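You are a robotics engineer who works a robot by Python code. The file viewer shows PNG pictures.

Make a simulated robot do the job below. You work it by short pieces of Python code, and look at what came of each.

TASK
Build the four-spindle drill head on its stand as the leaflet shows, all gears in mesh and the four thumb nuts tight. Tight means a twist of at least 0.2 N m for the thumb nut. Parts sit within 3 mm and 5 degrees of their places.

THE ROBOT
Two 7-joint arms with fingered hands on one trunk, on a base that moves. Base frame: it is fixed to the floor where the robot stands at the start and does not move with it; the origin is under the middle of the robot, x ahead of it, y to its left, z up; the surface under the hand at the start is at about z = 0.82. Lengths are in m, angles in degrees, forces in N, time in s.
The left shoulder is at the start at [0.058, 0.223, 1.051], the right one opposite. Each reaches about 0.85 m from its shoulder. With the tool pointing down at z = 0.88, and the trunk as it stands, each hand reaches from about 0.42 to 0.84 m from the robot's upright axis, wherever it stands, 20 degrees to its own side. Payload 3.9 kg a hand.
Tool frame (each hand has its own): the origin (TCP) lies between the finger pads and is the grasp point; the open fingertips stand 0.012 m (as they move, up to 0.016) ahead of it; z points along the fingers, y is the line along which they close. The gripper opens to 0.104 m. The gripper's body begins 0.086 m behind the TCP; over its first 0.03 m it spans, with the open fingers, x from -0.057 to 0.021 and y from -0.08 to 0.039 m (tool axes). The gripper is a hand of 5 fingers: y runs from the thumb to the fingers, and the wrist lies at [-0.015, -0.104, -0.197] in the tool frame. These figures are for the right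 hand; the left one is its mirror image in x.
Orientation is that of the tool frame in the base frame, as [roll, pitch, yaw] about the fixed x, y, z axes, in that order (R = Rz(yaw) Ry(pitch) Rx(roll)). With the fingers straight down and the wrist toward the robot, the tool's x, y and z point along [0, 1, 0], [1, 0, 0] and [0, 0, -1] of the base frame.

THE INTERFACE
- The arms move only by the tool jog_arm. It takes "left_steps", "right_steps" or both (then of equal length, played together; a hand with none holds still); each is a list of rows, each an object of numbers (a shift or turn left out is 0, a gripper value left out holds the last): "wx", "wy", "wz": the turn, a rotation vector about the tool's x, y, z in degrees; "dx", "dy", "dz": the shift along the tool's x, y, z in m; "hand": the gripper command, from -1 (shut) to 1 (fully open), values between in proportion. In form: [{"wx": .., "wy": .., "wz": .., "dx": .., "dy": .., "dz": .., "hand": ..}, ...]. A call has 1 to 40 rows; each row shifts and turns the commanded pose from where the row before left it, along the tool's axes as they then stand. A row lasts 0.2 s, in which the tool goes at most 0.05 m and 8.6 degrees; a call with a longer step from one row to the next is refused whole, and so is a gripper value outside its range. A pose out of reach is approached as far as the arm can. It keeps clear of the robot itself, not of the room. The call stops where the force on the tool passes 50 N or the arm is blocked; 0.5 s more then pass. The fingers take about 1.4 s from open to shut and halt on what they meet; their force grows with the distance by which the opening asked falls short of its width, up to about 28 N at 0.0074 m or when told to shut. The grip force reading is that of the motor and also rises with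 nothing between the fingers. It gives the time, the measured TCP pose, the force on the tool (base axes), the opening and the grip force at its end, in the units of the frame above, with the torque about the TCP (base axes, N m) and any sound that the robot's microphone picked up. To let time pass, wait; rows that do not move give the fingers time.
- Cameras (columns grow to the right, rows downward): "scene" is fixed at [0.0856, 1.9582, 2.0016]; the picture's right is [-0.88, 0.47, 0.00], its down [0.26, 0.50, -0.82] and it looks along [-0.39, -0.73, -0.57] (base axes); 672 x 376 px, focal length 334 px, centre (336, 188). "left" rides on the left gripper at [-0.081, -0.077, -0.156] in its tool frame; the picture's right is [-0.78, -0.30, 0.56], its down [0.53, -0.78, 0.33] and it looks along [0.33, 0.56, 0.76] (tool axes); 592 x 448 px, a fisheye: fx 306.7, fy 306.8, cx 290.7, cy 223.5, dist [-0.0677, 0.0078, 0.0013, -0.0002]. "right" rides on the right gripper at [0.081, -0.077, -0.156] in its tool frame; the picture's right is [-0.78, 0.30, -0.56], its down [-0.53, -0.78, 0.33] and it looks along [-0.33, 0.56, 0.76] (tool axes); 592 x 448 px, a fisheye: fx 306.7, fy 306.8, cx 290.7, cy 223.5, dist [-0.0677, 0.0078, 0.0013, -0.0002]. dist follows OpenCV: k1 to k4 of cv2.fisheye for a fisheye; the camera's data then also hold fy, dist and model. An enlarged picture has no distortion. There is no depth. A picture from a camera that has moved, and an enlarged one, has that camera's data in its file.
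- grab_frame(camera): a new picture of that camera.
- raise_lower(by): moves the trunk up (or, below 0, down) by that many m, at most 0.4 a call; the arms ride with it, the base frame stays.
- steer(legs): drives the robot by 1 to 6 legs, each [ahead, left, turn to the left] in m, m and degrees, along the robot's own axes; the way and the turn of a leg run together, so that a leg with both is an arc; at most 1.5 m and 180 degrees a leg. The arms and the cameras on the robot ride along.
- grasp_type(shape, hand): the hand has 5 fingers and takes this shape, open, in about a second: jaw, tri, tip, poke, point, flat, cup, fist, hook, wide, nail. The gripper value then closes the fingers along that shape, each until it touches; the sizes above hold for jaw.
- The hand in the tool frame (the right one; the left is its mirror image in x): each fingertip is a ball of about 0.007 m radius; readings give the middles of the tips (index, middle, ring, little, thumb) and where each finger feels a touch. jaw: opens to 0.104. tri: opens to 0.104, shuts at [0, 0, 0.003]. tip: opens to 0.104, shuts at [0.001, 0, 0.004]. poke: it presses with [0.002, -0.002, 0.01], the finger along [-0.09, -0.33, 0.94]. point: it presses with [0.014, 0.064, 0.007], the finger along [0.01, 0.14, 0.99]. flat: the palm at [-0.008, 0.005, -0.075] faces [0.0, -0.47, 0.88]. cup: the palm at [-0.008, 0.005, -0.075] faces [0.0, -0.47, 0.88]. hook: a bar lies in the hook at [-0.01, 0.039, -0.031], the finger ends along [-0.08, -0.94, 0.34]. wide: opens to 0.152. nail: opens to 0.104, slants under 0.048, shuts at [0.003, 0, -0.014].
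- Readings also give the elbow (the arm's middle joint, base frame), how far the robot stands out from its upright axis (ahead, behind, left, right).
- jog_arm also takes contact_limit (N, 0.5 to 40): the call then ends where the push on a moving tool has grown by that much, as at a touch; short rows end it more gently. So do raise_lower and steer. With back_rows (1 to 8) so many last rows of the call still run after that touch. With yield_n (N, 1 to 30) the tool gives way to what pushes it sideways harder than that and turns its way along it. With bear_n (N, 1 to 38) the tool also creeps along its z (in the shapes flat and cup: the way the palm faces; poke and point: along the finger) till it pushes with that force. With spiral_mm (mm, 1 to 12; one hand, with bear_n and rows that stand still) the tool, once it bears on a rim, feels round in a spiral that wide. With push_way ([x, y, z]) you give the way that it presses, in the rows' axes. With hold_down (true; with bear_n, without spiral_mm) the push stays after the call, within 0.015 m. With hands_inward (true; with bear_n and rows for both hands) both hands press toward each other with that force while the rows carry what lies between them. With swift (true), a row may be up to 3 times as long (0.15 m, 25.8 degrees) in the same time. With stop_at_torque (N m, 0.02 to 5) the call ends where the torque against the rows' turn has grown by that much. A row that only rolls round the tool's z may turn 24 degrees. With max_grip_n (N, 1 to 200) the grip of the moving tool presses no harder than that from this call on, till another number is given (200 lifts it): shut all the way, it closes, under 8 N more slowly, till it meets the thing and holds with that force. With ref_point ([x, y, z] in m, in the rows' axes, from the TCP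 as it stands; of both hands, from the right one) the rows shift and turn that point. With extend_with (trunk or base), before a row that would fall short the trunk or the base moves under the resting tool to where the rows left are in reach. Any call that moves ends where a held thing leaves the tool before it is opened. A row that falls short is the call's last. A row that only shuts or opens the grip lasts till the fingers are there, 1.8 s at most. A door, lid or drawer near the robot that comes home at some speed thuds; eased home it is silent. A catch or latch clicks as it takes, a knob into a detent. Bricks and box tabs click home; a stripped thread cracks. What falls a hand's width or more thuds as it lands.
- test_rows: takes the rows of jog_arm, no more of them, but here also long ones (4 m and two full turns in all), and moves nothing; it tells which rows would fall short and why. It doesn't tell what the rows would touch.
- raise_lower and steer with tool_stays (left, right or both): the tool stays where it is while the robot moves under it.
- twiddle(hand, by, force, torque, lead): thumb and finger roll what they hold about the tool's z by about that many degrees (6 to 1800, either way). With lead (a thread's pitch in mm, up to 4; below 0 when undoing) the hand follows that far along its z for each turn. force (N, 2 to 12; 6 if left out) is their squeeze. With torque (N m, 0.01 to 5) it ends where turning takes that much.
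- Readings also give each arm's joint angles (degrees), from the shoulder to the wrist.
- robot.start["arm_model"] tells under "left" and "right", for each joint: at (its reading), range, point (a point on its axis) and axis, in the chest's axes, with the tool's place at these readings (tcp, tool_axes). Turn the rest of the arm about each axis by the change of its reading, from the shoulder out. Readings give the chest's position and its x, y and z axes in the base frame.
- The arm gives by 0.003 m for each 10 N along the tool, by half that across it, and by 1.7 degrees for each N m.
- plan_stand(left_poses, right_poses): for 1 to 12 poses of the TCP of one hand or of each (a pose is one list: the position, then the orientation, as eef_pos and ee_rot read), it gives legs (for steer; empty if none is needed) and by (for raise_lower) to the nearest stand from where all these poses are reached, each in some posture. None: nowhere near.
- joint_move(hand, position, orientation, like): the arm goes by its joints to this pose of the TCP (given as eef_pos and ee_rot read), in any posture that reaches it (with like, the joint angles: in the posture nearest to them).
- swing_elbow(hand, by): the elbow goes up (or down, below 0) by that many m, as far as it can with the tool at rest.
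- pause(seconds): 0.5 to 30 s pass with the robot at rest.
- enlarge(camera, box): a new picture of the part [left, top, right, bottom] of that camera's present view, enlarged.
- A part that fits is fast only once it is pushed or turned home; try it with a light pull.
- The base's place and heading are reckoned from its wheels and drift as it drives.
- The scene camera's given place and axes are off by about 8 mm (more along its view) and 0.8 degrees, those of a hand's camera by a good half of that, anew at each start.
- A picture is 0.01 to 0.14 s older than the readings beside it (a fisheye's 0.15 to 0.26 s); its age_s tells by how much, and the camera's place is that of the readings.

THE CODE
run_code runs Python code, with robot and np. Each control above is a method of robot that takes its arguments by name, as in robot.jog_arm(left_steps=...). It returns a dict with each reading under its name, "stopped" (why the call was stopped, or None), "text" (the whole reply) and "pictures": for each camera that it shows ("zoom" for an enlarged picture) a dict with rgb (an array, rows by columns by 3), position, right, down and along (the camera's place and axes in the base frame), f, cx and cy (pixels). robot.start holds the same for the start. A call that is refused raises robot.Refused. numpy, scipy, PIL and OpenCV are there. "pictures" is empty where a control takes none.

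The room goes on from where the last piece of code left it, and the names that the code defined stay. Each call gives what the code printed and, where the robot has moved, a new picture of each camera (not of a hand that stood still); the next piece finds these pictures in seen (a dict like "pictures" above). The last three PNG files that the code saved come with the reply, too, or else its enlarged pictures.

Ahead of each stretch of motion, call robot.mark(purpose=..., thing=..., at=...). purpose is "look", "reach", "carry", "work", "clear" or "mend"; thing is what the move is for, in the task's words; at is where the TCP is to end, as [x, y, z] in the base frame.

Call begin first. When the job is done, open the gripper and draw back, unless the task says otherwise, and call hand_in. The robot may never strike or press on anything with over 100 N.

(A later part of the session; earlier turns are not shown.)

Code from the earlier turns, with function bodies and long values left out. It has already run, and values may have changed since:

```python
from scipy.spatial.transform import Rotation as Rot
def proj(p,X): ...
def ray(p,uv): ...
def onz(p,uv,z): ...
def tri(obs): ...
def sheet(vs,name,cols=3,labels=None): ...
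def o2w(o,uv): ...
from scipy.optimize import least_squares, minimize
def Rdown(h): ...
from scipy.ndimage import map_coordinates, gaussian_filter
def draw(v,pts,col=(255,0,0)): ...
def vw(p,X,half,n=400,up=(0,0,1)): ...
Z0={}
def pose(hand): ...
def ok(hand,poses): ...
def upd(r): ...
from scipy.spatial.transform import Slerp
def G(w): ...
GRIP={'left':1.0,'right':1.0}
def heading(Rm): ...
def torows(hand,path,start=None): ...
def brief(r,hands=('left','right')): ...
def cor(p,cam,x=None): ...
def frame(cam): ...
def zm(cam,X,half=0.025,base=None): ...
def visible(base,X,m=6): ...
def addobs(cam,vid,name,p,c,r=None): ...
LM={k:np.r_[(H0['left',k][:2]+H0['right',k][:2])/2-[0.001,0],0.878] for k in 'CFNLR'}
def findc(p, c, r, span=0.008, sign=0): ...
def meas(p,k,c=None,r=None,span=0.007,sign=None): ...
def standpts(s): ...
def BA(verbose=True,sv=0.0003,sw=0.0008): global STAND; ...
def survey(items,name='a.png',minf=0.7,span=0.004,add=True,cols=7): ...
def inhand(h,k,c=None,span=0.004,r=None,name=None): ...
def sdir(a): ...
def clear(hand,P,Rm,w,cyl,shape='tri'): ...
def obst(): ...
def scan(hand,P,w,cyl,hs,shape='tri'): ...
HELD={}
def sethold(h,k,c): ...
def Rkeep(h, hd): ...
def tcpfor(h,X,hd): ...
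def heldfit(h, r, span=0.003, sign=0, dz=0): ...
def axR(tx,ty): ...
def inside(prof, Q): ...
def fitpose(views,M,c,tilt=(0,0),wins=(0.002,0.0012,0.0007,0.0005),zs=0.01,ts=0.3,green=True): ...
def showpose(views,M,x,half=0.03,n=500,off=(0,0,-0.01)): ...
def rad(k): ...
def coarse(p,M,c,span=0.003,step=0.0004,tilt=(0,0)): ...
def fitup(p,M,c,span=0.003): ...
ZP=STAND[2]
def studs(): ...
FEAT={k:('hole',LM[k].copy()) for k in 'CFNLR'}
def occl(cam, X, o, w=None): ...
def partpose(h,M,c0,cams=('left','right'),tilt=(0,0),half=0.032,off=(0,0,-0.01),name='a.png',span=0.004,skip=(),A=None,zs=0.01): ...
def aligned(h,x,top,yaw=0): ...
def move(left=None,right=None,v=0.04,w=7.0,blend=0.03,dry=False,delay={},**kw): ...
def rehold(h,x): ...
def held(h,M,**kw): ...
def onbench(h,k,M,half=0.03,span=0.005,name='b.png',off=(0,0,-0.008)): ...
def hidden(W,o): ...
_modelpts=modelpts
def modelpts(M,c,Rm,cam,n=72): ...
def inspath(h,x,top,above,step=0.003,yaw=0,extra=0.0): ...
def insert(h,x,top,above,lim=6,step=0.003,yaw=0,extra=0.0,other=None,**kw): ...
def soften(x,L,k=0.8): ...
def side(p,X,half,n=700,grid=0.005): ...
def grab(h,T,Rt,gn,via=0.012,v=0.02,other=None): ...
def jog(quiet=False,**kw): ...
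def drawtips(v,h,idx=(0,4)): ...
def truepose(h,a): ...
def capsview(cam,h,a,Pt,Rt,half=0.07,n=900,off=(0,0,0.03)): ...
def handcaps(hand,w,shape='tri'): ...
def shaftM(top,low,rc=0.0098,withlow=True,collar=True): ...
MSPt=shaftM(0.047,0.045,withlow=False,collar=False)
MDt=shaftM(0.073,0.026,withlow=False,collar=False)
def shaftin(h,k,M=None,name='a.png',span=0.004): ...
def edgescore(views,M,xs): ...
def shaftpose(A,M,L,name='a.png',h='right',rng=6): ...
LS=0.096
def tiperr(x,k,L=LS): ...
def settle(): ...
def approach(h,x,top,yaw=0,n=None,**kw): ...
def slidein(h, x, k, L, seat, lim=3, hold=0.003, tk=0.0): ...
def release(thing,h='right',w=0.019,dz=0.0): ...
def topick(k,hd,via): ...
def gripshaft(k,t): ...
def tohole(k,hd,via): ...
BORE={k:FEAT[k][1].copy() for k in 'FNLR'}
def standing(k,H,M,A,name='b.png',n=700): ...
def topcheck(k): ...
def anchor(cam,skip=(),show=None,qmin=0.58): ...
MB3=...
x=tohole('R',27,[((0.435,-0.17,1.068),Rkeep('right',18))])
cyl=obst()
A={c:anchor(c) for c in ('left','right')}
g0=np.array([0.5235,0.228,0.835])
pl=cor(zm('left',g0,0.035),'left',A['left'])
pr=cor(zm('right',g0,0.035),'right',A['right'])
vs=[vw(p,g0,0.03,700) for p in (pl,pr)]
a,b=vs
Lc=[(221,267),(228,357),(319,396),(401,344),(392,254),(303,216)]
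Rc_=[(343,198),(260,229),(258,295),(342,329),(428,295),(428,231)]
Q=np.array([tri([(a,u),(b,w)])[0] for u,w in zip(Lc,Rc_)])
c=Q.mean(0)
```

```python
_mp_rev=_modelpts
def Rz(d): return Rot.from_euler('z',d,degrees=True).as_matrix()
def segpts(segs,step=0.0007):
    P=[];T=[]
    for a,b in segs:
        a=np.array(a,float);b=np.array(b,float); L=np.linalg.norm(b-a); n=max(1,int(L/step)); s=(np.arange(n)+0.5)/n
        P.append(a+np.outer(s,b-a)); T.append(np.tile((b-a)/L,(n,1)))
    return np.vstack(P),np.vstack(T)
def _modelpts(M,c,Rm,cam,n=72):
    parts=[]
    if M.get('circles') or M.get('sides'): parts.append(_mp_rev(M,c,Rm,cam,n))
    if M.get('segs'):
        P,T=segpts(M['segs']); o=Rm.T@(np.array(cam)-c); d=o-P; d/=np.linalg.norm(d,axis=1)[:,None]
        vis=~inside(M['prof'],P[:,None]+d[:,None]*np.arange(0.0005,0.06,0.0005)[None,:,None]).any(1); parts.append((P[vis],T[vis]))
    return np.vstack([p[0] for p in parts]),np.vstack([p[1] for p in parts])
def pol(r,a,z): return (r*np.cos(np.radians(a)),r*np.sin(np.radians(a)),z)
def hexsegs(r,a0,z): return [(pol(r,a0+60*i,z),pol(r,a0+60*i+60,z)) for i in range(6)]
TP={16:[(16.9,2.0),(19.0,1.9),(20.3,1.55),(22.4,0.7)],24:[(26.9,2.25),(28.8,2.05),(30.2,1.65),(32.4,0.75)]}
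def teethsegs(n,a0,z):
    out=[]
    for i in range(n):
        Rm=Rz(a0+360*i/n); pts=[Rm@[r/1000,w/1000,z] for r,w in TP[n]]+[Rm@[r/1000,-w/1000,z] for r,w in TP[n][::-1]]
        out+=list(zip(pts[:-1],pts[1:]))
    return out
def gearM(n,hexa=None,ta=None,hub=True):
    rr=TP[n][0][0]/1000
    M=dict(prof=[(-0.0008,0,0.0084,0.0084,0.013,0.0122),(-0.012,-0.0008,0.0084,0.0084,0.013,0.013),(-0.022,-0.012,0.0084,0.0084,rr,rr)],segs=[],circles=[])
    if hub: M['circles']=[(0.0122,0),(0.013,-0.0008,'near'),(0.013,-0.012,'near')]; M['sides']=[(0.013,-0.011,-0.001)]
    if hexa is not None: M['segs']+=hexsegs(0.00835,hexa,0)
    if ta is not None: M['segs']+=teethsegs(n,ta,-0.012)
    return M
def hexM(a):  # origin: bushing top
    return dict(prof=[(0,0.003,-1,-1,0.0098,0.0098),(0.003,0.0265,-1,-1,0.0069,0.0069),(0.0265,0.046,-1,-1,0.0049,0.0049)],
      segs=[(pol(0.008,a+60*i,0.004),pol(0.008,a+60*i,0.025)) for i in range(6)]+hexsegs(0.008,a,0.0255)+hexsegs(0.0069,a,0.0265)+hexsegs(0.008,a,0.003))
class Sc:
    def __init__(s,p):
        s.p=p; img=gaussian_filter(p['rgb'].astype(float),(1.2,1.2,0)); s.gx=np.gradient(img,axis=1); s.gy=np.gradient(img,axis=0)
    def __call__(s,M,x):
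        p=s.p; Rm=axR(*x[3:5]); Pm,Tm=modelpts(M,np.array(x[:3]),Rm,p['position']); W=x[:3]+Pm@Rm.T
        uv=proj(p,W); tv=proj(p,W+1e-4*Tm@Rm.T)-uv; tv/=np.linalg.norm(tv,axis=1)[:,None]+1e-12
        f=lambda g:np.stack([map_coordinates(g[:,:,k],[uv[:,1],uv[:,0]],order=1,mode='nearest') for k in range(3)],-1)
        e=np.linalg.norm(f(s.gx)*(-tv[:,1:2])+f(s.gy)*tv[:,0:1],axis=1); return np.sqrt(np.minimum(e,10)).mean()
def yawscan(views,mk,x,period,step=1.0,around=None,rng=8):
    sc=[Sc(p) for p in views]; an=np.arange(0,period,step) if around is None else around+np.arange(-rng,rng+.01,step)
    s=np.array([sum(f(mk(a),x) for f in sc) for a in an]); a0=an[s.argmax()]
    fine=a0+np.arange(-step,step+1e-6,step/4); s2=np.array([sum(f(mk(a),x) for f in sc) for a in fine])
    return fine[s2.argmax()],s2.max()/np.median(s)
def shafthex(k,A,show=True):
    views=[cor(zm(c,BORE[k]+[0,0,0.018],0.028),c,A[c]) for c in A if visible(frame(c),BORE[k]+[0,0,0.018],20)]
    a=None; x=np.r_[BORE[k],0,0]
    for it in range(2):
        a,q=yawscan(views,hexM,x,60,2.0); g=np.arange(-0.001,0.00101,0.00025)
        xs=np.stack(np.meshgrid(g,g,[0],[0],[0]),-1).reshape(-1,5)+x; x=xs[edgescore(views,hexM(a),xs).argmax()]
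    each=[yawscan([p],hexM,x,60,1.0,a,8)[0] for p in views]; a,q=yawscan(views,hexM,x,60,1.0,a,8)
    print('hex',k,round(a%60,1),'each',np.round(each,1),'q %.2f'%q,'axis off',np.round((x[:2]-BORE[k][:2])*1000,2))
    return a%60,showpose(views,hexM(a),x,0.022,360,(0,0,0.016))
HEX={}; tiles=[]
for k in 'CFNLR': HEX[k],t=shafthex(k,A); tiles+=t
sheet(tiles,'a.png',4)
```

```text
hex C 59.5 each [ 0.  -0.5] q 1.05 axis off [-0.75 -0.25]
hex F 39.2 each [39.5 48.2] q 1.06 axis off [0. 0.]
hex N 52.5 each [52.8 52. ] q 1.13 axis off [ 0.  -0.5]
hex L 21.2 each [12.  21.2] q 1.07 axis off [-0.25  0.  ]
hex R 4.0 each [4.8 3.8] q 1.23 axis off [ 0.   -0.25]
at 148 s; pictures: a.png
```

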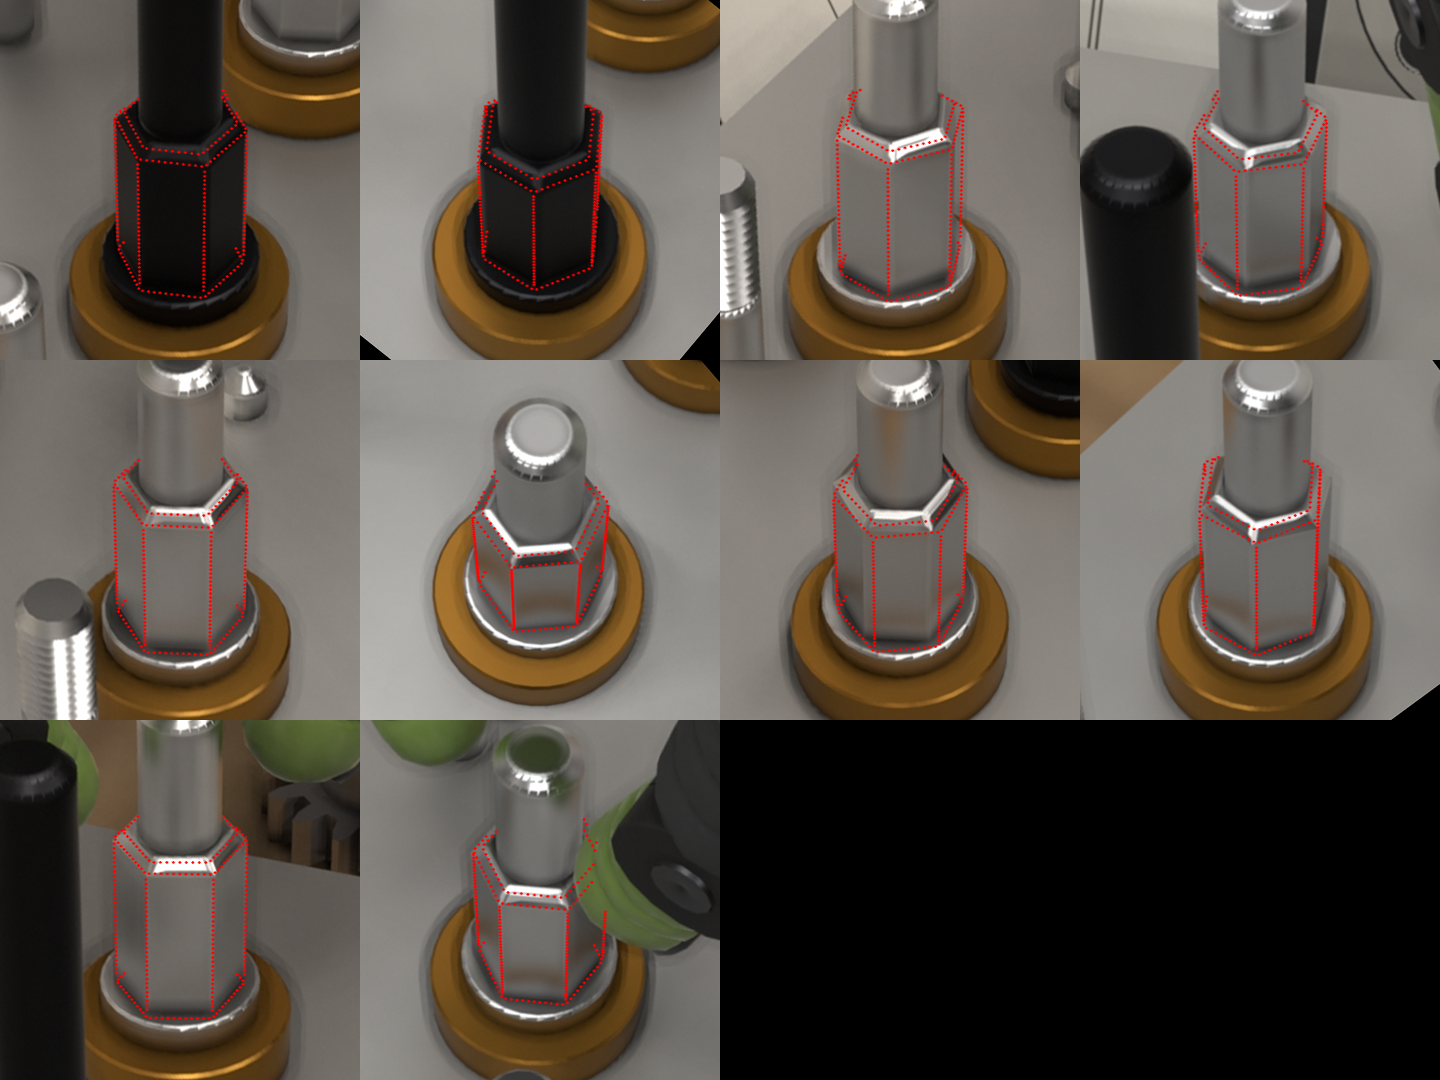

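```python
def creases(p,base,ax,r=0.00795):
    # signed gradient across vertical lines on the hex's corner circle, by azimuth
    f=Sc(p); az=np.degrees(np.arctan2(*(p['position']-base)[1::-1])); out={}
    angs=np.arange(-62,62.1,0.5); zs=np.arange(0.007,0.0241,0.0005); v=[]
    for a in angs:
        W=np.array([base+ax*z+np.array(pol(r,az+a,0)) for z in zs]); m=~hidden(W,p['position'])
        if m.sum()<6: v.append(0); continue
        uv=proj(p,W); t=uv[-1]-uv[0]; t/=np.linalg.norm(t)
        g=lambda G_:np.stack([map_coordinates(G_[:,:,k],[uv[m,1],uv[m,0]],order=1,mode='nearest') for k in range(3)],-1)
        v.append(np.linalg.norm(np.median(g(f.gx)*(-t[1])+g(f.gy)*t[0],axis=0)))
    return az+angs,np.array(v)
def shafthex(k,A):
    H=0.073 if k=='C' else 0.0465; M=MDt if k=='C' else MSPt; cams=[c for c in A if visible(frame(c),BORE[k]+[0,0,0.018],20)]
    tv=[cor(zm(c,BORE[k]+[0,0,H-0.01],0.02+0.015*(k=='C')),c,A[c]) for c in cams]; g=np.arange(-0.0015,0.00151,0.00025)
    xs=np.stack(np.meshgrid(g,g,[0],[0],[0]),-1).reshape(-1,5)+np.r_[BORE[k]+[0,0,H],0,0]; top=xs[edgescore(tv,M,xs).argmax()][:3]
    top=fitpose(tv,M,top,wins=(0.0005,0.0004),zs=0.0003,ts=1e-4)[0][:3]
    base=np.r_[top[:2],BORE[k][2]]; views=[cor(zm(c,base+[0,0,0.018],0.02),c,A[c]) for c in cams]; tot=np.zeros(120); each=[]
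    for p in views:
        an,v=creases(p,base,np.array([0,0,1.])); s=np.zeros(120)
        for i in range(120):
            aa=i*0.5+60*np.arange(-4,5); aa=aa[(aa>an[0]+12)&(aa<an[-1]-12)]; s[i]=np.sqrt(np.interp(aa,an,v)).mean()
        s=gaussian_filter(s,2,mode='wrap'); s/=np.median(s); each.append((s.argmax()*0.5,round(s.max(),1))); tot+=s
    a=tot.argmax()*0.5; print('hex',k,a,each,'top off',np.round((top-BORE[k]-[0,0,H])*1000,2)); TOP[k]=top
    out=[]
    for p in views:
        v=vw(p,base+[0,0,0.018],0.018,360)
        for i in range(6):
            if np.dot(pol(1,a+60*i,0),p['position']-base)>0: draw(v,np.array([base+pol(0.00795,a+60*i,z) for z in (0.005,0.008,0.021,0.024)]))
        out.append(v)
    return a,out
TOP={}; tiles=[]
for k in 'CFNLR': HEX[k],t=shafthex(k,A); tiles+=t
sheet(tiles,'a.png',4)
def gearpose(views,n,c,hexa=None,ta=None,span=0.004,zs=1e-6,ts=1e-5,tilt=(0,0)):
    Mh=gearM(n); c=coarse(views[0],Mh,np.array(c,float),span,tilt=tilt); x,q=fitpose(views,Mh,c,tilt,wins=(0.001,0.0006),zs=zs,ts=ts)
    for it in range(2):
        hexa,q1=yawscan(views,lambda a:gearM(n,a,None,False),x,60,2.0 if it==0 else 1.0,hexa,6 if it==0 else 2)
        ta,q2=yawscan(views,lambda a:gearM(n,None,a,False),x,360/n,1.0 if it==0 else 0.5,ta,6 if it==0 else 2)
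        x,q=fitpose(views,gearM(n,hexa,ta),x[:3],x[3:],wins=(0.0006,0.0004),zs=zs,ts=ts)
    print('gear',x[:3],np.round(np.degrees(x[3:]),2),'hex %.1f teeth %.1f  (diff mod 7.5: %.1f) q %.2f'%(hexa%60,ta%(360/n),(ta-hexa)%7.5,q))
    return x,hexa,ta
GE={}; tiles=[]
for k,key,n,c in [('big',('right','big'),24,[0.688,-0.187,0.842]),('gearC',('right','gearC'),16,[0.401,-0.118,0.842]),('gearD',('right','gearD'),16,[0.309,-0.118,0.842]),('gearA',('left','gearA'),16,[0.5257,0.2306,0.842]),('gearB',('left','gearB'),16,[0.481,0.388,0.842])]:
    p=cor(Z0[key],key[0])
    if k=='gearB': p=zm('left',c,0.035)
    if k=='gearA': p=pl
    x,ha,ta=gearpose([p],n,c,span=0.008); GE[k]=dict(n=n,c=x[:3],hex=ha,ta=ta); LM[k]=x[:3]
    tiles+=showpose([p],gearM(n,ha,ta),x,0.036 if n==24 else 0.027,500)
sheet(tiles,'b.png',3)
```

```text
hex C 59.0 [(np.float64(59.5), np.float64(6.6)), (np.float64(59.0), np.float64(3.7))] top off [-0.73 -0.22 -1.04]
hex F 47.5 [(np.float64(49.0), np.float64(3.3)), (np.float64(47.0), np.float64(7.8))] top off [ 0.7  -0.22 -0.56]
hex N 52.5 [(np.float64(52.0), np.float64(3.8)), (np.float64(53.0), np.float64(4.1))] top off [-0.09 -0.47 -0.73]
hex L 12.5 [(np.float64(11.5), np.float64(5.5)), (np.float64(13.0), np.float64(6.5))] top off [ 0.02 -0.71 -0.7 ]
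hex R 5.5 [(np.float64(5.5), np.float64(2.8)), (np.float64(5.5), np.float64(5.7))] top off [ 0.05  0.01 -0.53]
gear [ 0.6958 -0.1911  0.842 ] [-0.  0.] hex 9.5 teeth 2.0  (diff mod 7.5: 0.0) q 0.96
gear [ 0.4022 -0.1191  0.842 ] [-0.  0.] hex 16.8 teeth 21.4  (diff mod 7.5: 4.6) q 0.71
gear [ 0.3097 -0.1193  0.842 ] [-0. -0.] hex 17.0 teeth 10.6  (diff mod 7.5: 1.1) q 0.88
gear [0.5258 0.2306 0.842 ] [-0.  0.] hex 35.8 teeth 20.8  (diff mod 7.5: 0.0) q 0.99
gear [0.4813 0.3917 0.842 ] [-0.  0.] hex 32.0 teeth 8.8  (diff mod 7.5: 6.8) q 0.99
at 148 s; pictures: a.png, b.png
```

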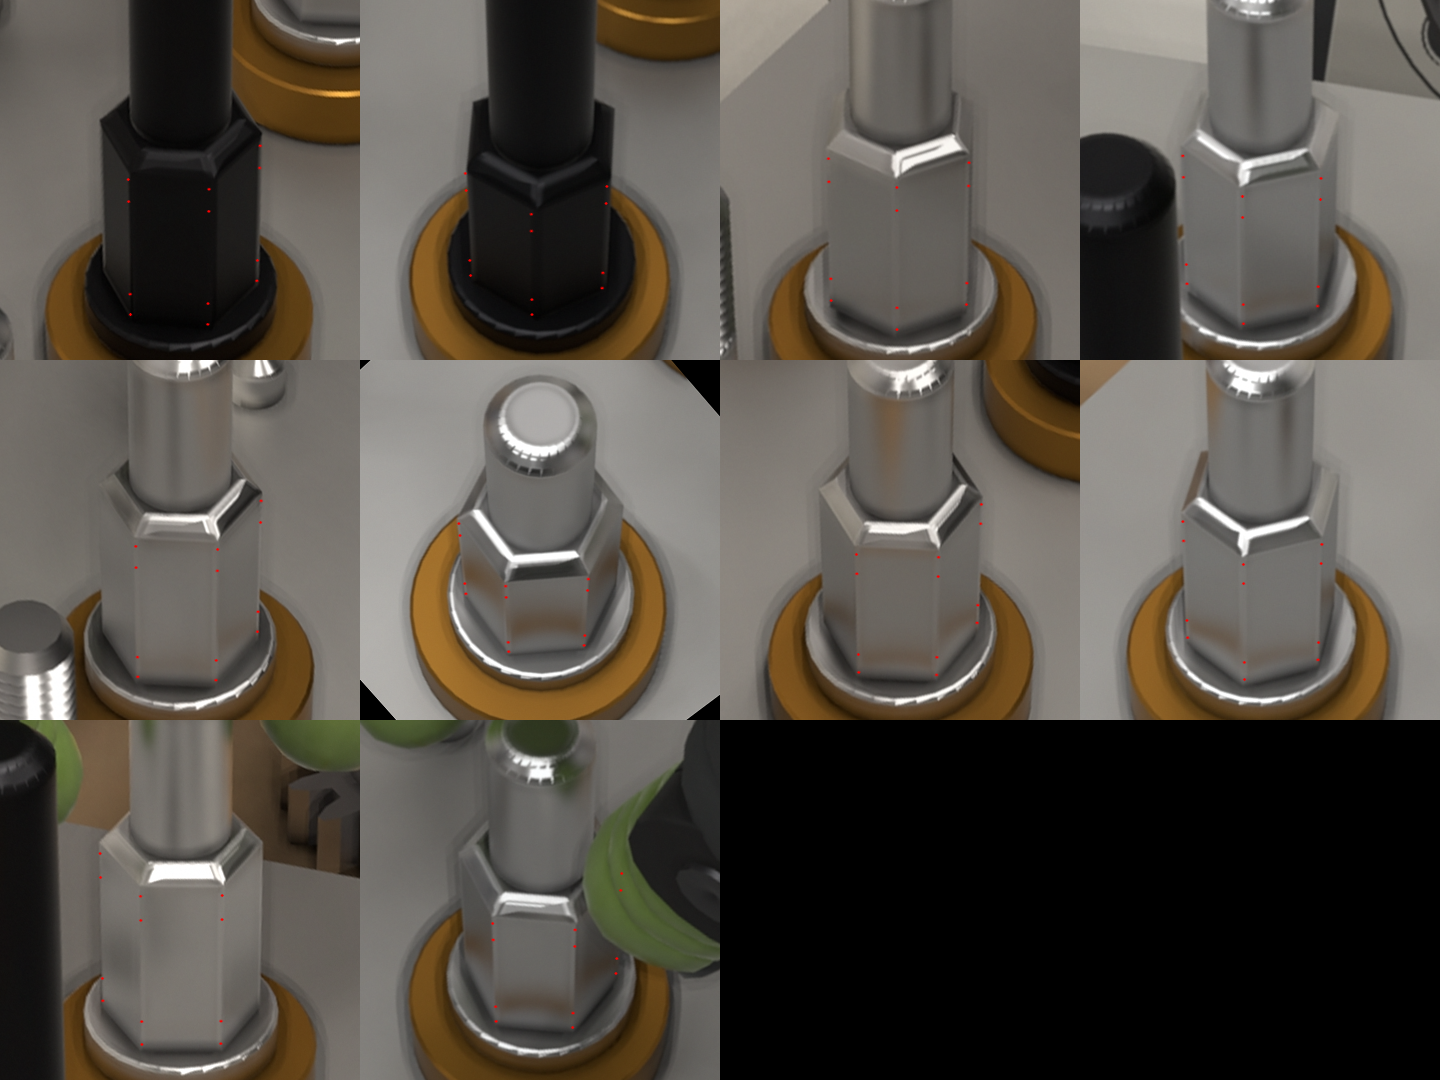

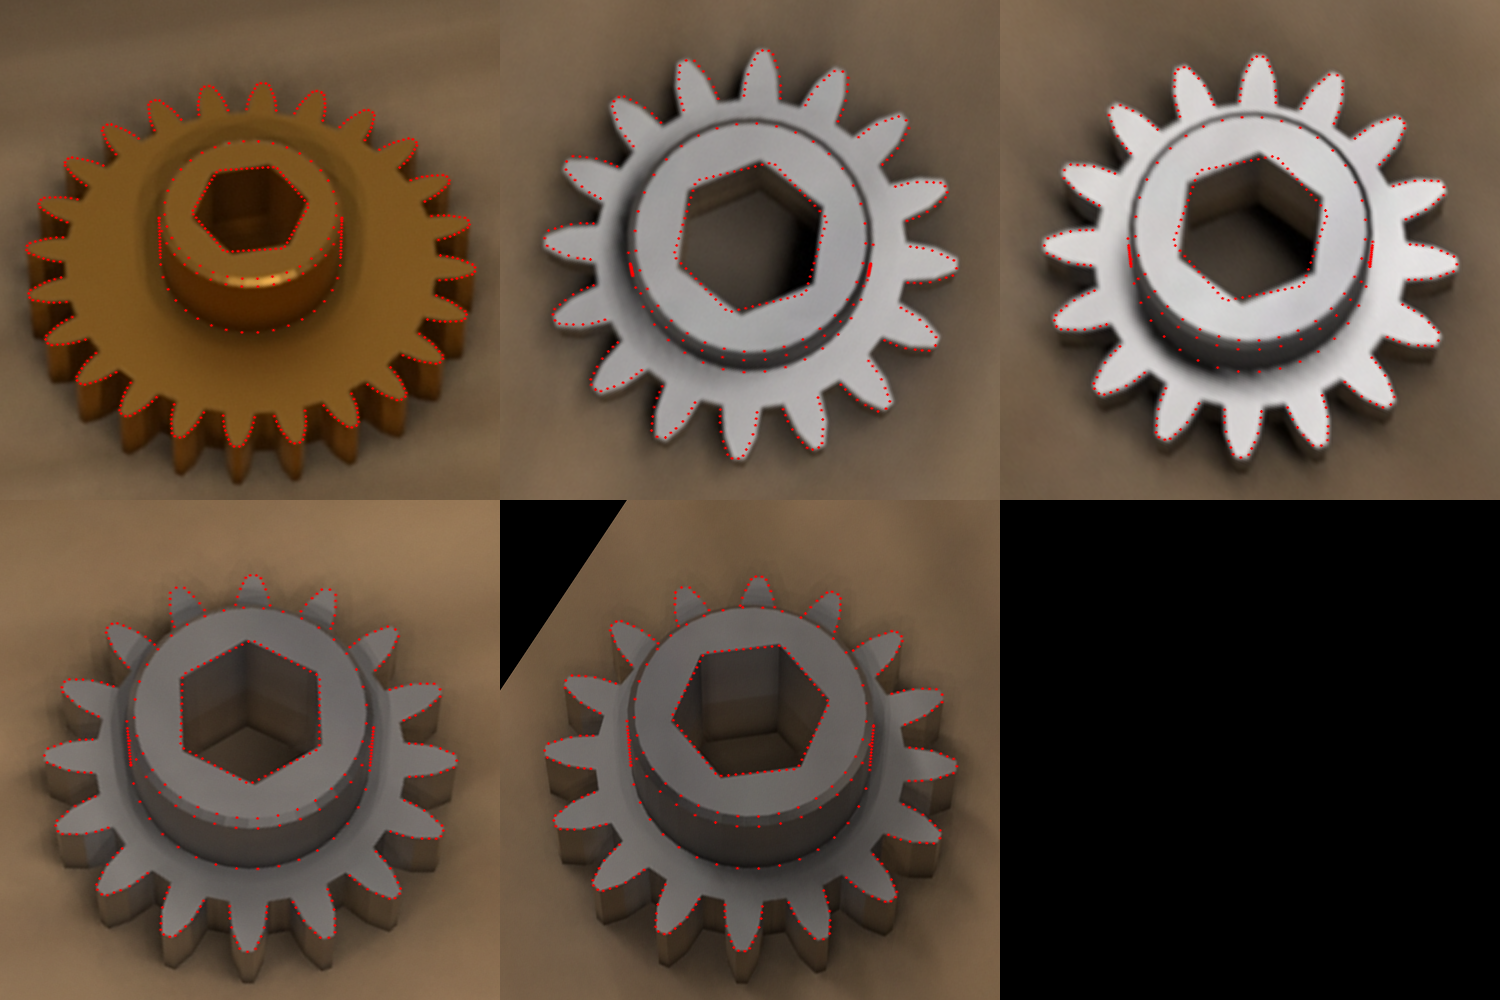

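```python
HEX['C']=5.0
def fityaw(views,M,x,wins=(0.0006,0.0004)):
    # least-squares turn (deg) of model M about its axis, with a small free shift
    imgs=[gaussian_filter(p['rgb'].astype(float),(1.0,1.0,0)) for p in views]; y=np.zeros(3); R0=axR(*x[3:5])
    for w in wins:
        data=[]
        for p,img in zip(views,imgs):
            Rm=R0@Rz(y[0]); c=x[:3]+[y[1],y[2],0]; Pm,Tm=modelpts(M,c,Rm,p['position']); W=c+Pm@Rm.T
            uv=proj(p,W); tv=proj(p,W+1e-4*Tm@Rm.T)-uv; tv/=np.linalg.norm(tv,axis=1)[:,None]+1e-12; nv=np.stack([-tv[:,1],tv[:,0]],1)
            d=ray(p,proj(p,c))[0]; e=np.cross(d,[0.01,0,1]); sc=np.linalg.norm(proj(p,c+1e-3*e/np.linalg.norm(e))-proj(p,c))/1e-3
            ds=np.linspace(-w,w,25)*sc; S=uv[:,None]+nv[:,None]*ds[None,:,None]
            I=np.stack([map_coordinates(img[:,:,k],[S[...,1],S[...,0]],order=1,mode='nearest') for k in range(3)],-1)
            g=np.linalg.norm(np.gradient(I,axis=1),axis=2); j=g[:,1:-1].argmax(1)+1; i=np.arange(len(j))
            wt=np.clip(g[i,j]/(ds[1]-ds[0])*sc*1e-4/2,0,1)*((j>1)&(j<23))*~((I[:,:,1]>I[:,:,0]*1.04)&(I[:,:,1]>I[:,:,2]*1.3)).any(1)
            data.append((p,Pm,nv,uv+nv*ds[j][:,None],wt,sc))
        f=lambda y:np.concatenate([((proj(p,x[:3]+[y[1],y[2],0]+Pm@(R0@Rz(y[0])).T)-E)*nv).sum(1)/sc*1000*wt for p,Pm,nv,E,wt,sc in data]+[y[1:]/0.003])
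        y=least_squares(f,y,loss='soft_l1',f_scale=0.1,x_scale=[1,1e-3,1e-3]).x
    return y[0]
def gearpose(views,n,c,hexa=None,ta=None,span=0.004,zs=1e-6,ts=1e-5,tilt=(0,0)):
    Mh=gearM(n); c=coarse(views[-1],Mh,np.array(c,float),span,tilt=tilt); x,q=fitpose(views,Mh,c,tilt,wins=(0.001,0.0006),zs=zs,ts=ts)
    hexa,q1=yawscan(views,lambda a:gearM(n,a,None,False),x,60,3.0,hexa,9); ta,q2=yawscan(views,lambda a:gearM(n,None,a,False),x,360/n,1.0,ta,6)
    for it in range(2):
        hexa+=fityaw(views,gearM(n,hexa,None,False),x); ta+=fityaw(views,gearM(n,None,ta,False),x)
        x,q=fitpose(views,gearM(n,hexa,ta),x[:3],x[3:],wins=(0.0006,0.0004),zs=zs,ts=ts)
    print('gear',x[:3],np.round(np.degrees(x[3:]),2),'hex %.1f teeth %.1f  (diff mod 7.5: %.1f) q %.2f'%(hexa%60,ta%(360/n),(ta-hexa)%7.5,q))
    return x,hexa,ta
for k,p in [('big',cor(Z0['right','big'],'right')),('gearC',cor(Z0['right','gearC'],'right')),('gearD',cor(Z0['right','gearD'],'right')),('gearA',pl),('gearB',zm('left',LM['gearB'],0.035))]:
    x,ha,ta=gearpose([p],GE[k]['n'],LM[k]); GE[k].update(hex=ha,ta=ta)
for hd in (22,25,28): print(hd,ok('right',[((0.45,0,1.0),Rdown(25)),((0.65,-0.2,0.93),Rdown(hd)),((0.695,-0.19,0.842),Rdown(hd))]))
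PR,_=pose('right')
robot.mark(purpose='reach',thing='big gear',at=[0.695,-0.19,0.843])
r=move(right=[((PR[0],PR[1],0.995),Rdown(27)),((0.53,-0.16,0.995),Rdown(24)),((0.66,-0.20,0.91),Rdown(22))],blend=0.04)
r=upd(robot.grasp_type(shape='tri',hand='right')); GRIP['right']=1.0
p=zm('right',LM['big'],0.045); x,ha,ta=gearpose([p],24,LM['big'],span=0.006); sheet(showpose([p],gearM(24,ha,ta),x,0.04,700),'a.png',1)
```

```text
gear [ 0.6958 -0.1911  0.842 ] [0. 0.] hex 16.7 teeth 2.1  (diff mod 7.5: 0.4) q 0.98
gear [ 0.4022 -0.1191  0.842 ] [-0. -0.] hex 26.2 teeth 22.4  (diff mod 7.5: 3.7) q 0.92
gear [ 0.3097 -0.1193  0.842 ] [-0. -0.] hex 28.9 teeth 10.7  (diff mod 7.5: 4.3) q 0.93
gear [0.5258 0.2306 0.842 ] [0. 0.] hex 39.8 teeth 20.8  (diff mod 7.5: 3.5) q 0.99
gear [0.4814 0.3917 0.842 ] [-0.  0.] hex 34.9 teeth 8.7  (diff mod 7.5: 3.8) q 0.99
22 ok
25 ok
28 j7:045
t 151.5 stopped: None
  right [ 0.6629 -0.1976  0.9099] hd 22.5 tilt -0.4 0.0 F [0.2, 0.6, 0.6] M [-0.01, 0.01, -0.03] open 0.0184 grip 0.1
   > right joints allow a turn about the tool's z of: [120.0, 0.0]
    right meas-cmd mm [2.2 0.1 0.8] deg [-0.2 -0.2  0.1]
gear [ 0.6976 -0.1917  0.842 ] [-0.  0.] hex 17.0 teeth 2.2  (diff mod 7.5: 0.1) q 1.00
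at 152 s; pictures: scene, right, a.png
```

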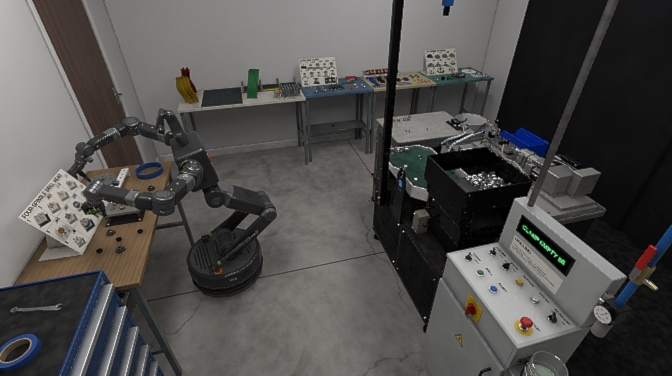

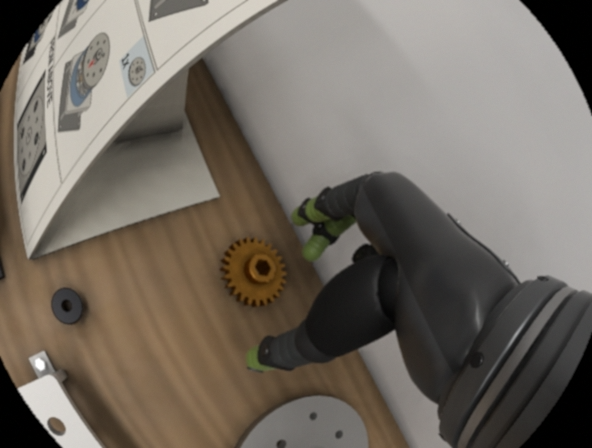

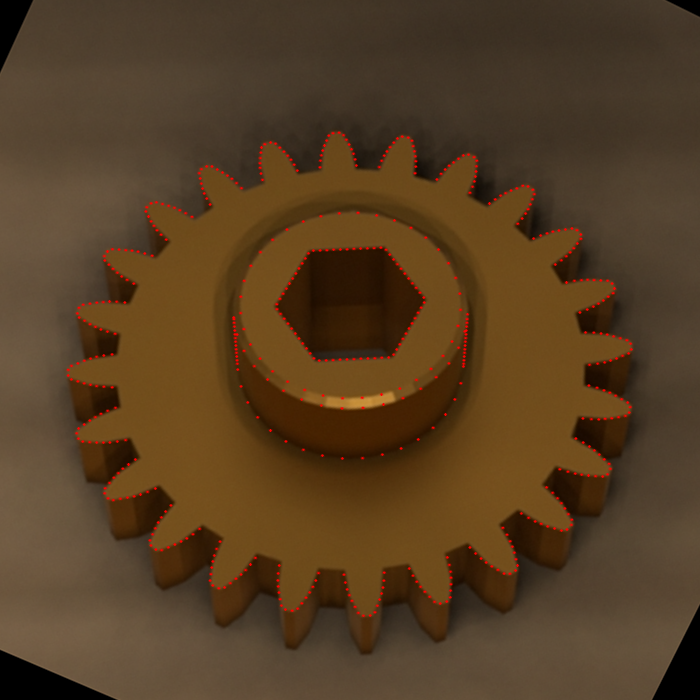

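```python
b=frame('right'); E=onz(b,[(232,105),(318,275),(375,375)],0.82); print(E, (E-x[:3])@sdir(0))
GE['big'].update(hex=ha,ta=ta); LM['big']=x[:3]
TR=x[:3]+[0,0,0.001]-Rdown(23)@[0,0.0005,0]
pts,rs=handcaps('right',0.038); print('hand reach toward wall',((pts@Rdown(23).T)@sdir(0)+rs).max())
assert ((E-x[:3])@sdir(0)).min()>0.062
robot.mark(purpose='reach',thing='big gear',at=TR.tolist())
r=move(right=[(TR+[-0.008,0,0.035],Rdown(23),G(0.039)),(TR+[0,0,0.015],),(TR,)],v=0.02,blend=0.012); settle()
def gearin(h,k,name='a.png'):
    g=GE[k]; p=zm(h,LM[k]-[0,0,0.01],0.045); x,ha,ta=gearpose([p],g['n'],LM[k],g['hex'],g['ta']); P,Rm=pose(h); t=Rm.T@(x[:3]-P); print('top in tool',t*1000)
    g.update(hex=ha,ta=ta); sheet(showpose([p],gearM(g['n'],ha,ta),x,0.04,600),name,1); return x,t
x,t=gearin('right','big')
```

```text
[[ 0.8137 -0.0275  0.82  ]
 [ 0.7589 -0.2428  0.82  ]
 [ 0.732  -0.3865  0.82  ]] [0.0767 0.071  0.0768]
hand reach toward wall 0.055844137388188234
t 154.9 stopped: None
  right [ 0.6965 -0.1935  0.8425] hd 23.0 tilt -0.1 0.4 F [-0.2, -0.4, 0.5] M [0.01, -0.01, -0.02] open 0.038 grip 0.0
   > right_touch: [[0.012, 0.0275, 0.012], -, -, -, -]
   > right joints allow a turn about the tool's z of: [100.0, 0.0]
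    right meas-cmd mm [ 1.6 -1.8  0.4] deg [ 0.2 -0.1  0. ]
gear [ 0.6968 -0.1903  0.842 ] [-0.  0.] hex 16.8 teeth 2.1  (diff mod 7.5: 0.3) q 0.96
top in tool [2.9272 1.6153 0.5205]
at 155 s; pictures: scene, right, a.png
```

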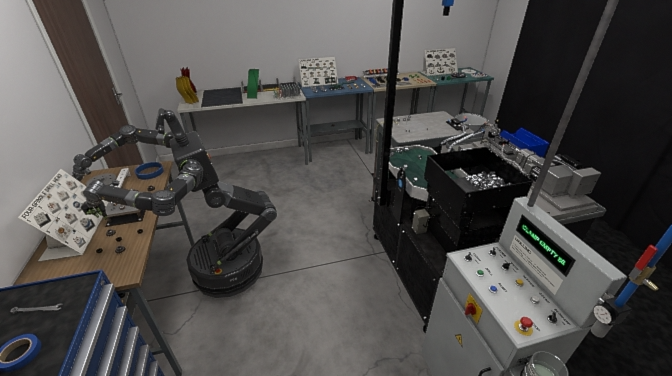

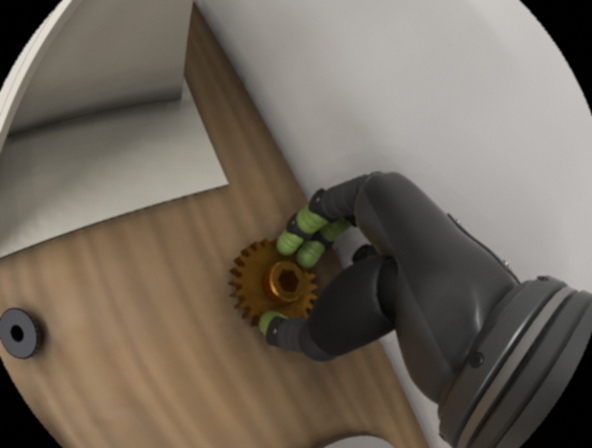

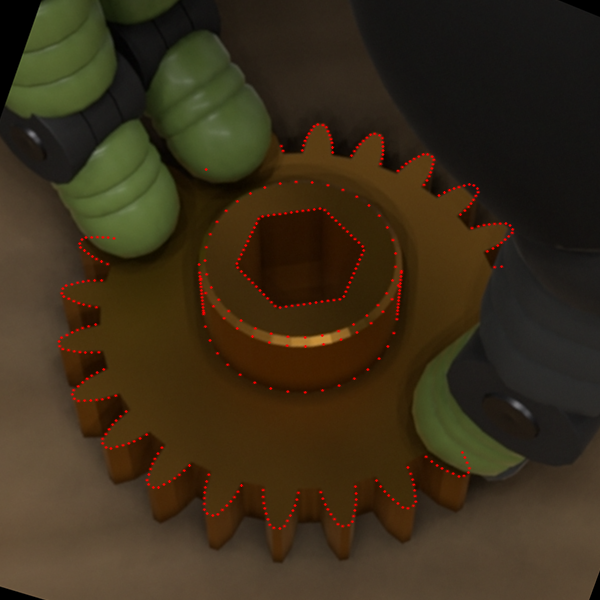

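```python
def gripgear(h,k,t,gn=14,up=0.0013):
    robot.mark(purpose='reach',thing='big gear' if k=='big' else 'small gear',at=LM[k].tolist())
    r=jog(**{h+'_steps':[dict(dx=float(t[0]),dy=float(t[1]-0.0005),dz=float(t[2]-up)),dict(dx=0.0),dict(hand=-1.0)]},max_grip_n=gn)
    x,t=gearin(h,k,'c.png'); sethold(h,k,x[:3]); assert r[h+'_opening']>0.01
    HELD[h].update(hex=GE[k]['hex']-HELD[h]['hd'],ta=GE[k]['ta']-HELD[h]['hd']); return x,t
x,t=gripgear('right','big',t,16)
def wrap(a,p): return (a+p/2)%p-p/2
hd=20+wrap(HEX['C']-HELD['right']['hex']-20,60); print('place heading',hd)
PR,_=pose('right'); DTOP=BORE['C']+[0,0,0.0725]
T=tcpfor('right',DTOP+[0,0,0.022+0.008],hd)
robot.mark(purpose='carry',thing='big gear',at=T.tolist())
r=move(right=[(PR+[-0.01,-0.003,0.06],),((0.53,-0.17,1.0),Rkeep('right',18)),((T[0],T[1],1.02),Rkeep('right',hd)),(T,)],blend=0.04); settle()
def heldgear(h,A,name='a.png'):
    P,Rm=pose(h); H=HELD[h]; n=GE[H['k']]['n']; c0=P+Rm@H['t']; hd=heading(Rm); cams=[c for c in A if c!=h and visible(frame(c),c0,25)]+[h]
    tl=Rot.from_matrix(Rm@Rkeep(h,hd).T).as_rotvec()[:2]
    views=[cor(zm(c,c0-[0,0,0.01],0.03+0.01*(n==24)),c,A[c]) for c in cams]
    x,ha,ta=gearpose(views[-1:],n,c0,H['hex']+hd,H['ta']+hd,zs=0.002,ts=0.3,tilt=tl)
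    if len(views)>1:
        x,q=fitpose(views,gearM(n,ha,ta),x[:3],x[3:],wins=(0.0015,0.001,0.0006,0.0004),zs=0.005); ta+=fityaw(views,gearM(n,None,ta,False),x); print('both',x[:3],np.degrees(x[3:]),'teeth %.1f q %.2f'%(ta%(360/n),q))
    d=(ta-H['ta']-hd); ha=H['hex']+hd+d; print('turned in hand %.1f'%d,'hex %.1f'%(ha%60),'in tool',Rm.T@(x[:3]-P)*1000)
    sheet(showpose(views,gearM(n,ha,ta),x,0.045,750,(0,0,-0.018)),name,2); return x,ha,ta
A={c:anchor(c) for c in ('left','right')}
x,ha,ta=heldgear('right',A)
HEX['C2'],tl=shafthex('C',A); sheet(tl,'b.png',2)
print('bore bottom - shaft top',(x[:3]+axR(*x[3:])@[0,0,-0.022]-TOP['C'])*1000)
```

```text
t 157.4 stopped: None
  right [ 0.6953 -0.1891  0.843 ] hd 22.8 tilt 0.0 0.4 F [0.2, 0.8, -0.1] M [0.01, -0.04, 0.01] open 0.0201 grip 11.3
   > left_mean force: [0.11, -0.07, 0.17]
   > right_mean force: [0.18, 0.27, 0.06]
   > right_touch: [[0.006, 0.0116, 0.0044], [-0.0074, 0.0129, 0.0042], -, -, [-0.0005, -0.0127, 0.0023]]
   > right joints allow a turn about the tool's z of: [100.0, 0.0]
    right meas-cmd mm [ 0.5 -0.5  0.1] deg [ 0.1 -0.  -0.2]
gear [ 0.6976 -0.1902  0.842 ] [-0. -0.] hex 17.0 teeth 2.1  (diff mod 7.5: 0.1) q 0.94
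top in tool [-1.8661  1.6835  0.987 ]
place heading 10.751712694087928
t 161.0 stopped: None
  right [0.4363 0.0697 0.9948] hd 11.1 tilt 0.2 0.1 F [-0.3, 0.3, -2.9] M [-0.08, 0.01, 0.01] open 0.0181 grip 16.4
   > right_touch: [[0.0044, 0.0101, 0.0038], [-0.0074, 0.0129, 0.0037], -, -, [-0.0012, -0.0109, 0.0036]]
   > right joints allow a turn about the tool's z of: [70.0, -60.0]
    right meas-cmd mm [-1.2  0.9 -0.2] deg [-0.2  0.1  0.2]
left anchor ['N', 'R', 'sFL', 'sNL', 'C', 'F', 'L'] res [0.2  0.2  0.03 0.11 0.59 0.36 0.44] off [-0.69  1.5  -0.18] [ 0.04  0.03 -0.01]
right anchor ['N', 'R', 'sFL', 'sNL', 'sNR', 'C', 'L'] res [0.27 0.05 0.13 0.07 0.06 0.51 0.46] off [1.52 0.8  1.28] [ 0.   -0.02 -0.04]
gear [0.4397 0.0675 0.9946] [0.47 1.32] hex 4.3 teeth 4.6  (diff mod 7.5: 0.2) q 0.86
turned in hand -0.9 hex 4.5 in tool [-2.6358  2.6016  0.0046]
hex C 6.5 [(np.float64(0.5), np.float64(5.7)), (np.float64(7.5), np.float64(2.7))] top off [-0.85  1.16 -0.18]
bore bottom - shaft top [-0.6213 -0.606   7.7398]
at 162 s; pictures: scene, right, c.png, a.png, b.png
```

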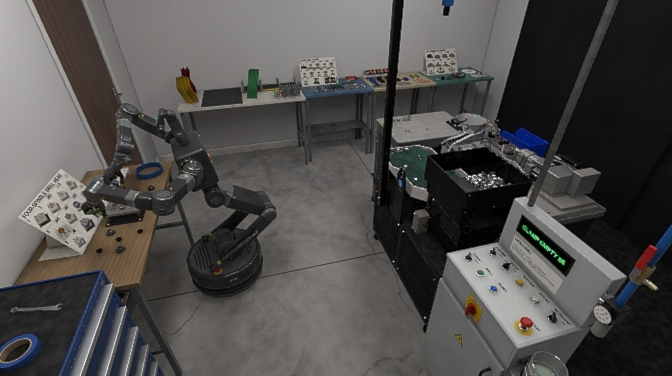

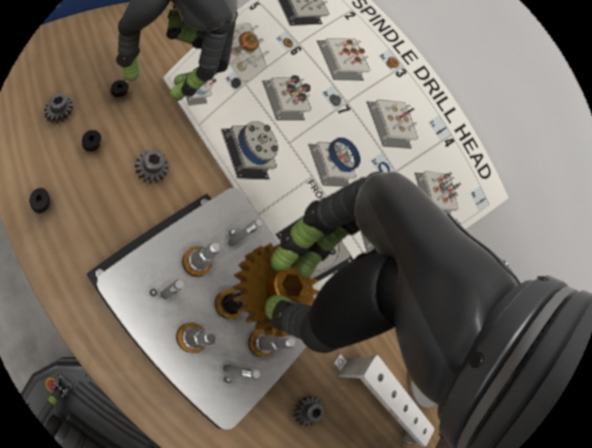

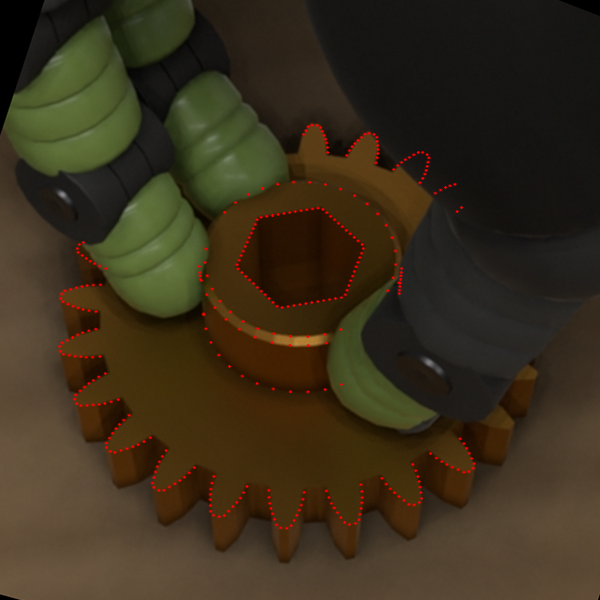

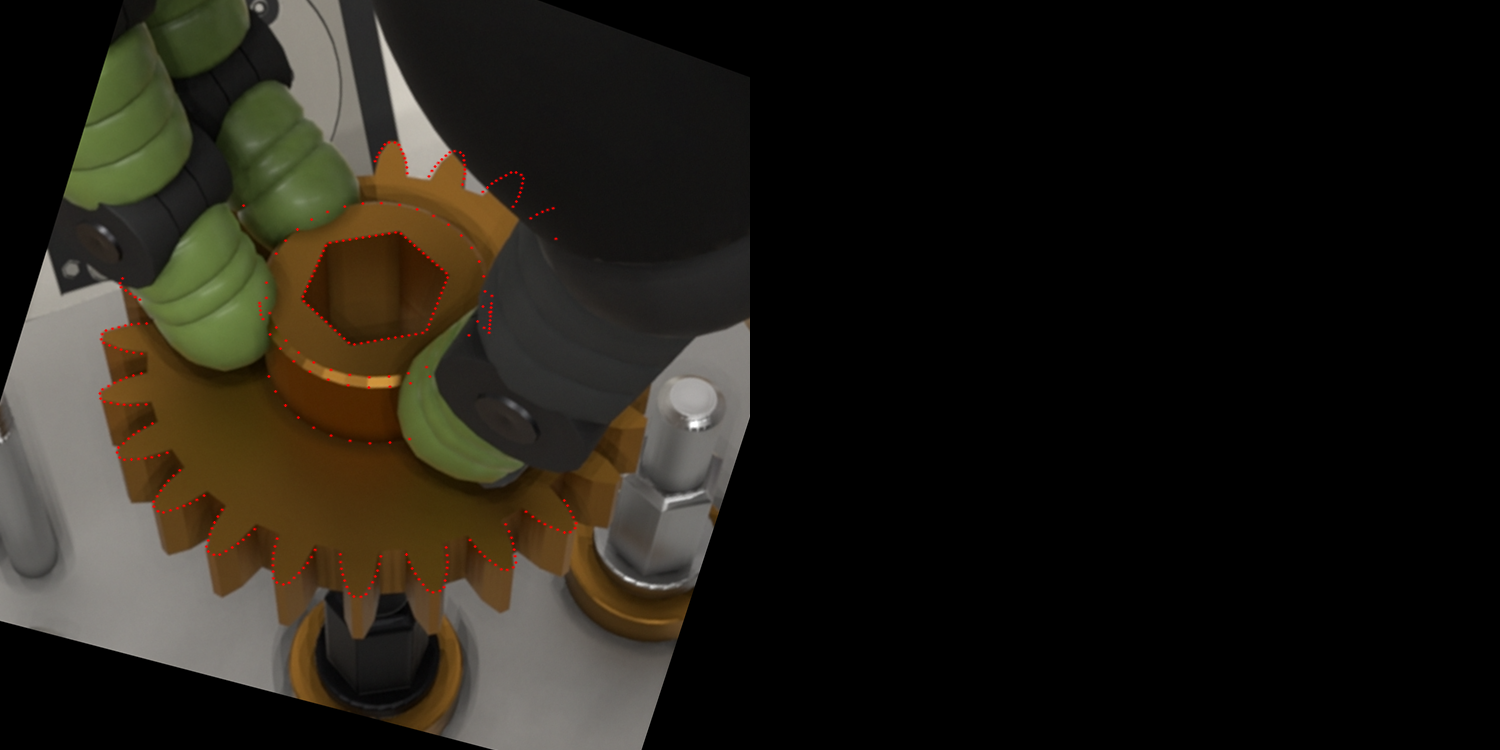

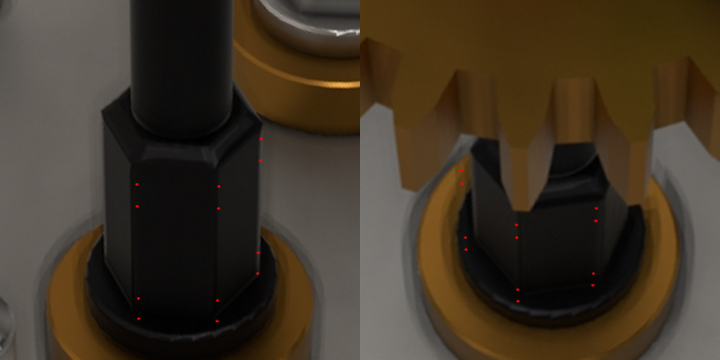

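```python
AX={k:np.r_[TOP[k][:2],ZP] for k in 'FNLR'}; AX['C']=np.array([0.4399,0.0669,ZP])
def gearon(h,x,k,legs,lim=4,tk=0.7,step=0.005):
    # legs: list of (hub top above plate, turn from now)
    y=soften(x,0.022,tk); P,Rm=pose(h); path=[]; g=GRIP[h]; h0=x[2]-ZP
    for j,(hh,yaw) in enumerate(legs):
        Pt,Rt=aligned(h,y,AX[k]+[0,0,hh],yaw); n=int(max(2 if j==0 else 1,np.ceil(np.linalg.norm(Pt-P)/step),np.ceil(np.degrees(Rot.from_matrix(Rm.T@Rt).magnitude())/4)))
        sl=Slerp([0,1],Rot.from_matrix([Rm,Rt]))
        for s in np.arange(1,n+1)/n:
            e=1-(1-s)**2 if j==0 else s; path.append((np.r_[(P+(Pt-P)*e)[:2],(P+(Pt-P)*s)[2]],sl(e).as_matrix(),g))
        P,Rm=Pt,Rt
    r=jog(**{h+'_steps':torows(h,path)},contact_limit=lim); print('to go mm',(pose(h)[0]-P)*1000); return r
robot.mark(purpose='carry',thing='big gear',at=(AX['C']+[0,0,0.046]).tolist())
r=gearon('right',x,'C',[(0.106,1.0),(0.060,1.0),(0.051,1.0),(0.045,11)]); settle()
A={c:anchor(c,skip=['C']) for c in ('left','right')}
x,ha,ta=heldgear('right',A); print('hub top - axis',(x[:3]-AX['C'])*1000)
```

```text
t 165.3 stopped: None
  right [0.4375 0.0668 0.9301] hd 21.7 tilt -0.6 -0.4 F [0.5, 0.5, -1.7] M [0.01, 0.0, 0.02] open 0.0181 grip 16.3
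   > right_touch: [[0.0056, 0.0098, 0.004], [-0.0081, 0.0139, 0.0038], -, -, [-0.0017, -0.0111, 0.0029]]
   > right joints allow a turn about the tool's z of: [90.0, -50.0]
    right meas-cmd mm [-0.1 -1.   0.8] deg [-0.2  0.1 -0.2]
to go mm [ 0.8453 -1.5336  1.1153]
left anchor ['N', 'sFL', 'sNL', 'F', 'L'] res [0.25 0.07 0.08 0.28 0.42] off [-0.74  1.55 -0.41] [ 0.03  0.01 -0.02]
right anchor ['N', 'sFL', 'sNL', 'sNR', 'L'] res [0.28 0.05 0.07 0.08 0.49] off [ 0.06 -0.01 -0.81] [-0.01  0.02 -0.01]
gear [0.4414 0.0653 0.9287] [2.03 0.83] hex 16.8 teeth 2.1  (diff mod 7.5: 0.3) q 0.89
both [0.441  0.0655 0.9294] [1.7562 0.5519] teeth 1.8 q 0.87
turned in hand 0.9 hex 16.7 in tool [-2.5279  2.6004  0.6809]
hub top - axis [ 1.0562 -1.3937 45.3314]
at 166 s; pictures: scene, right, a.png
```

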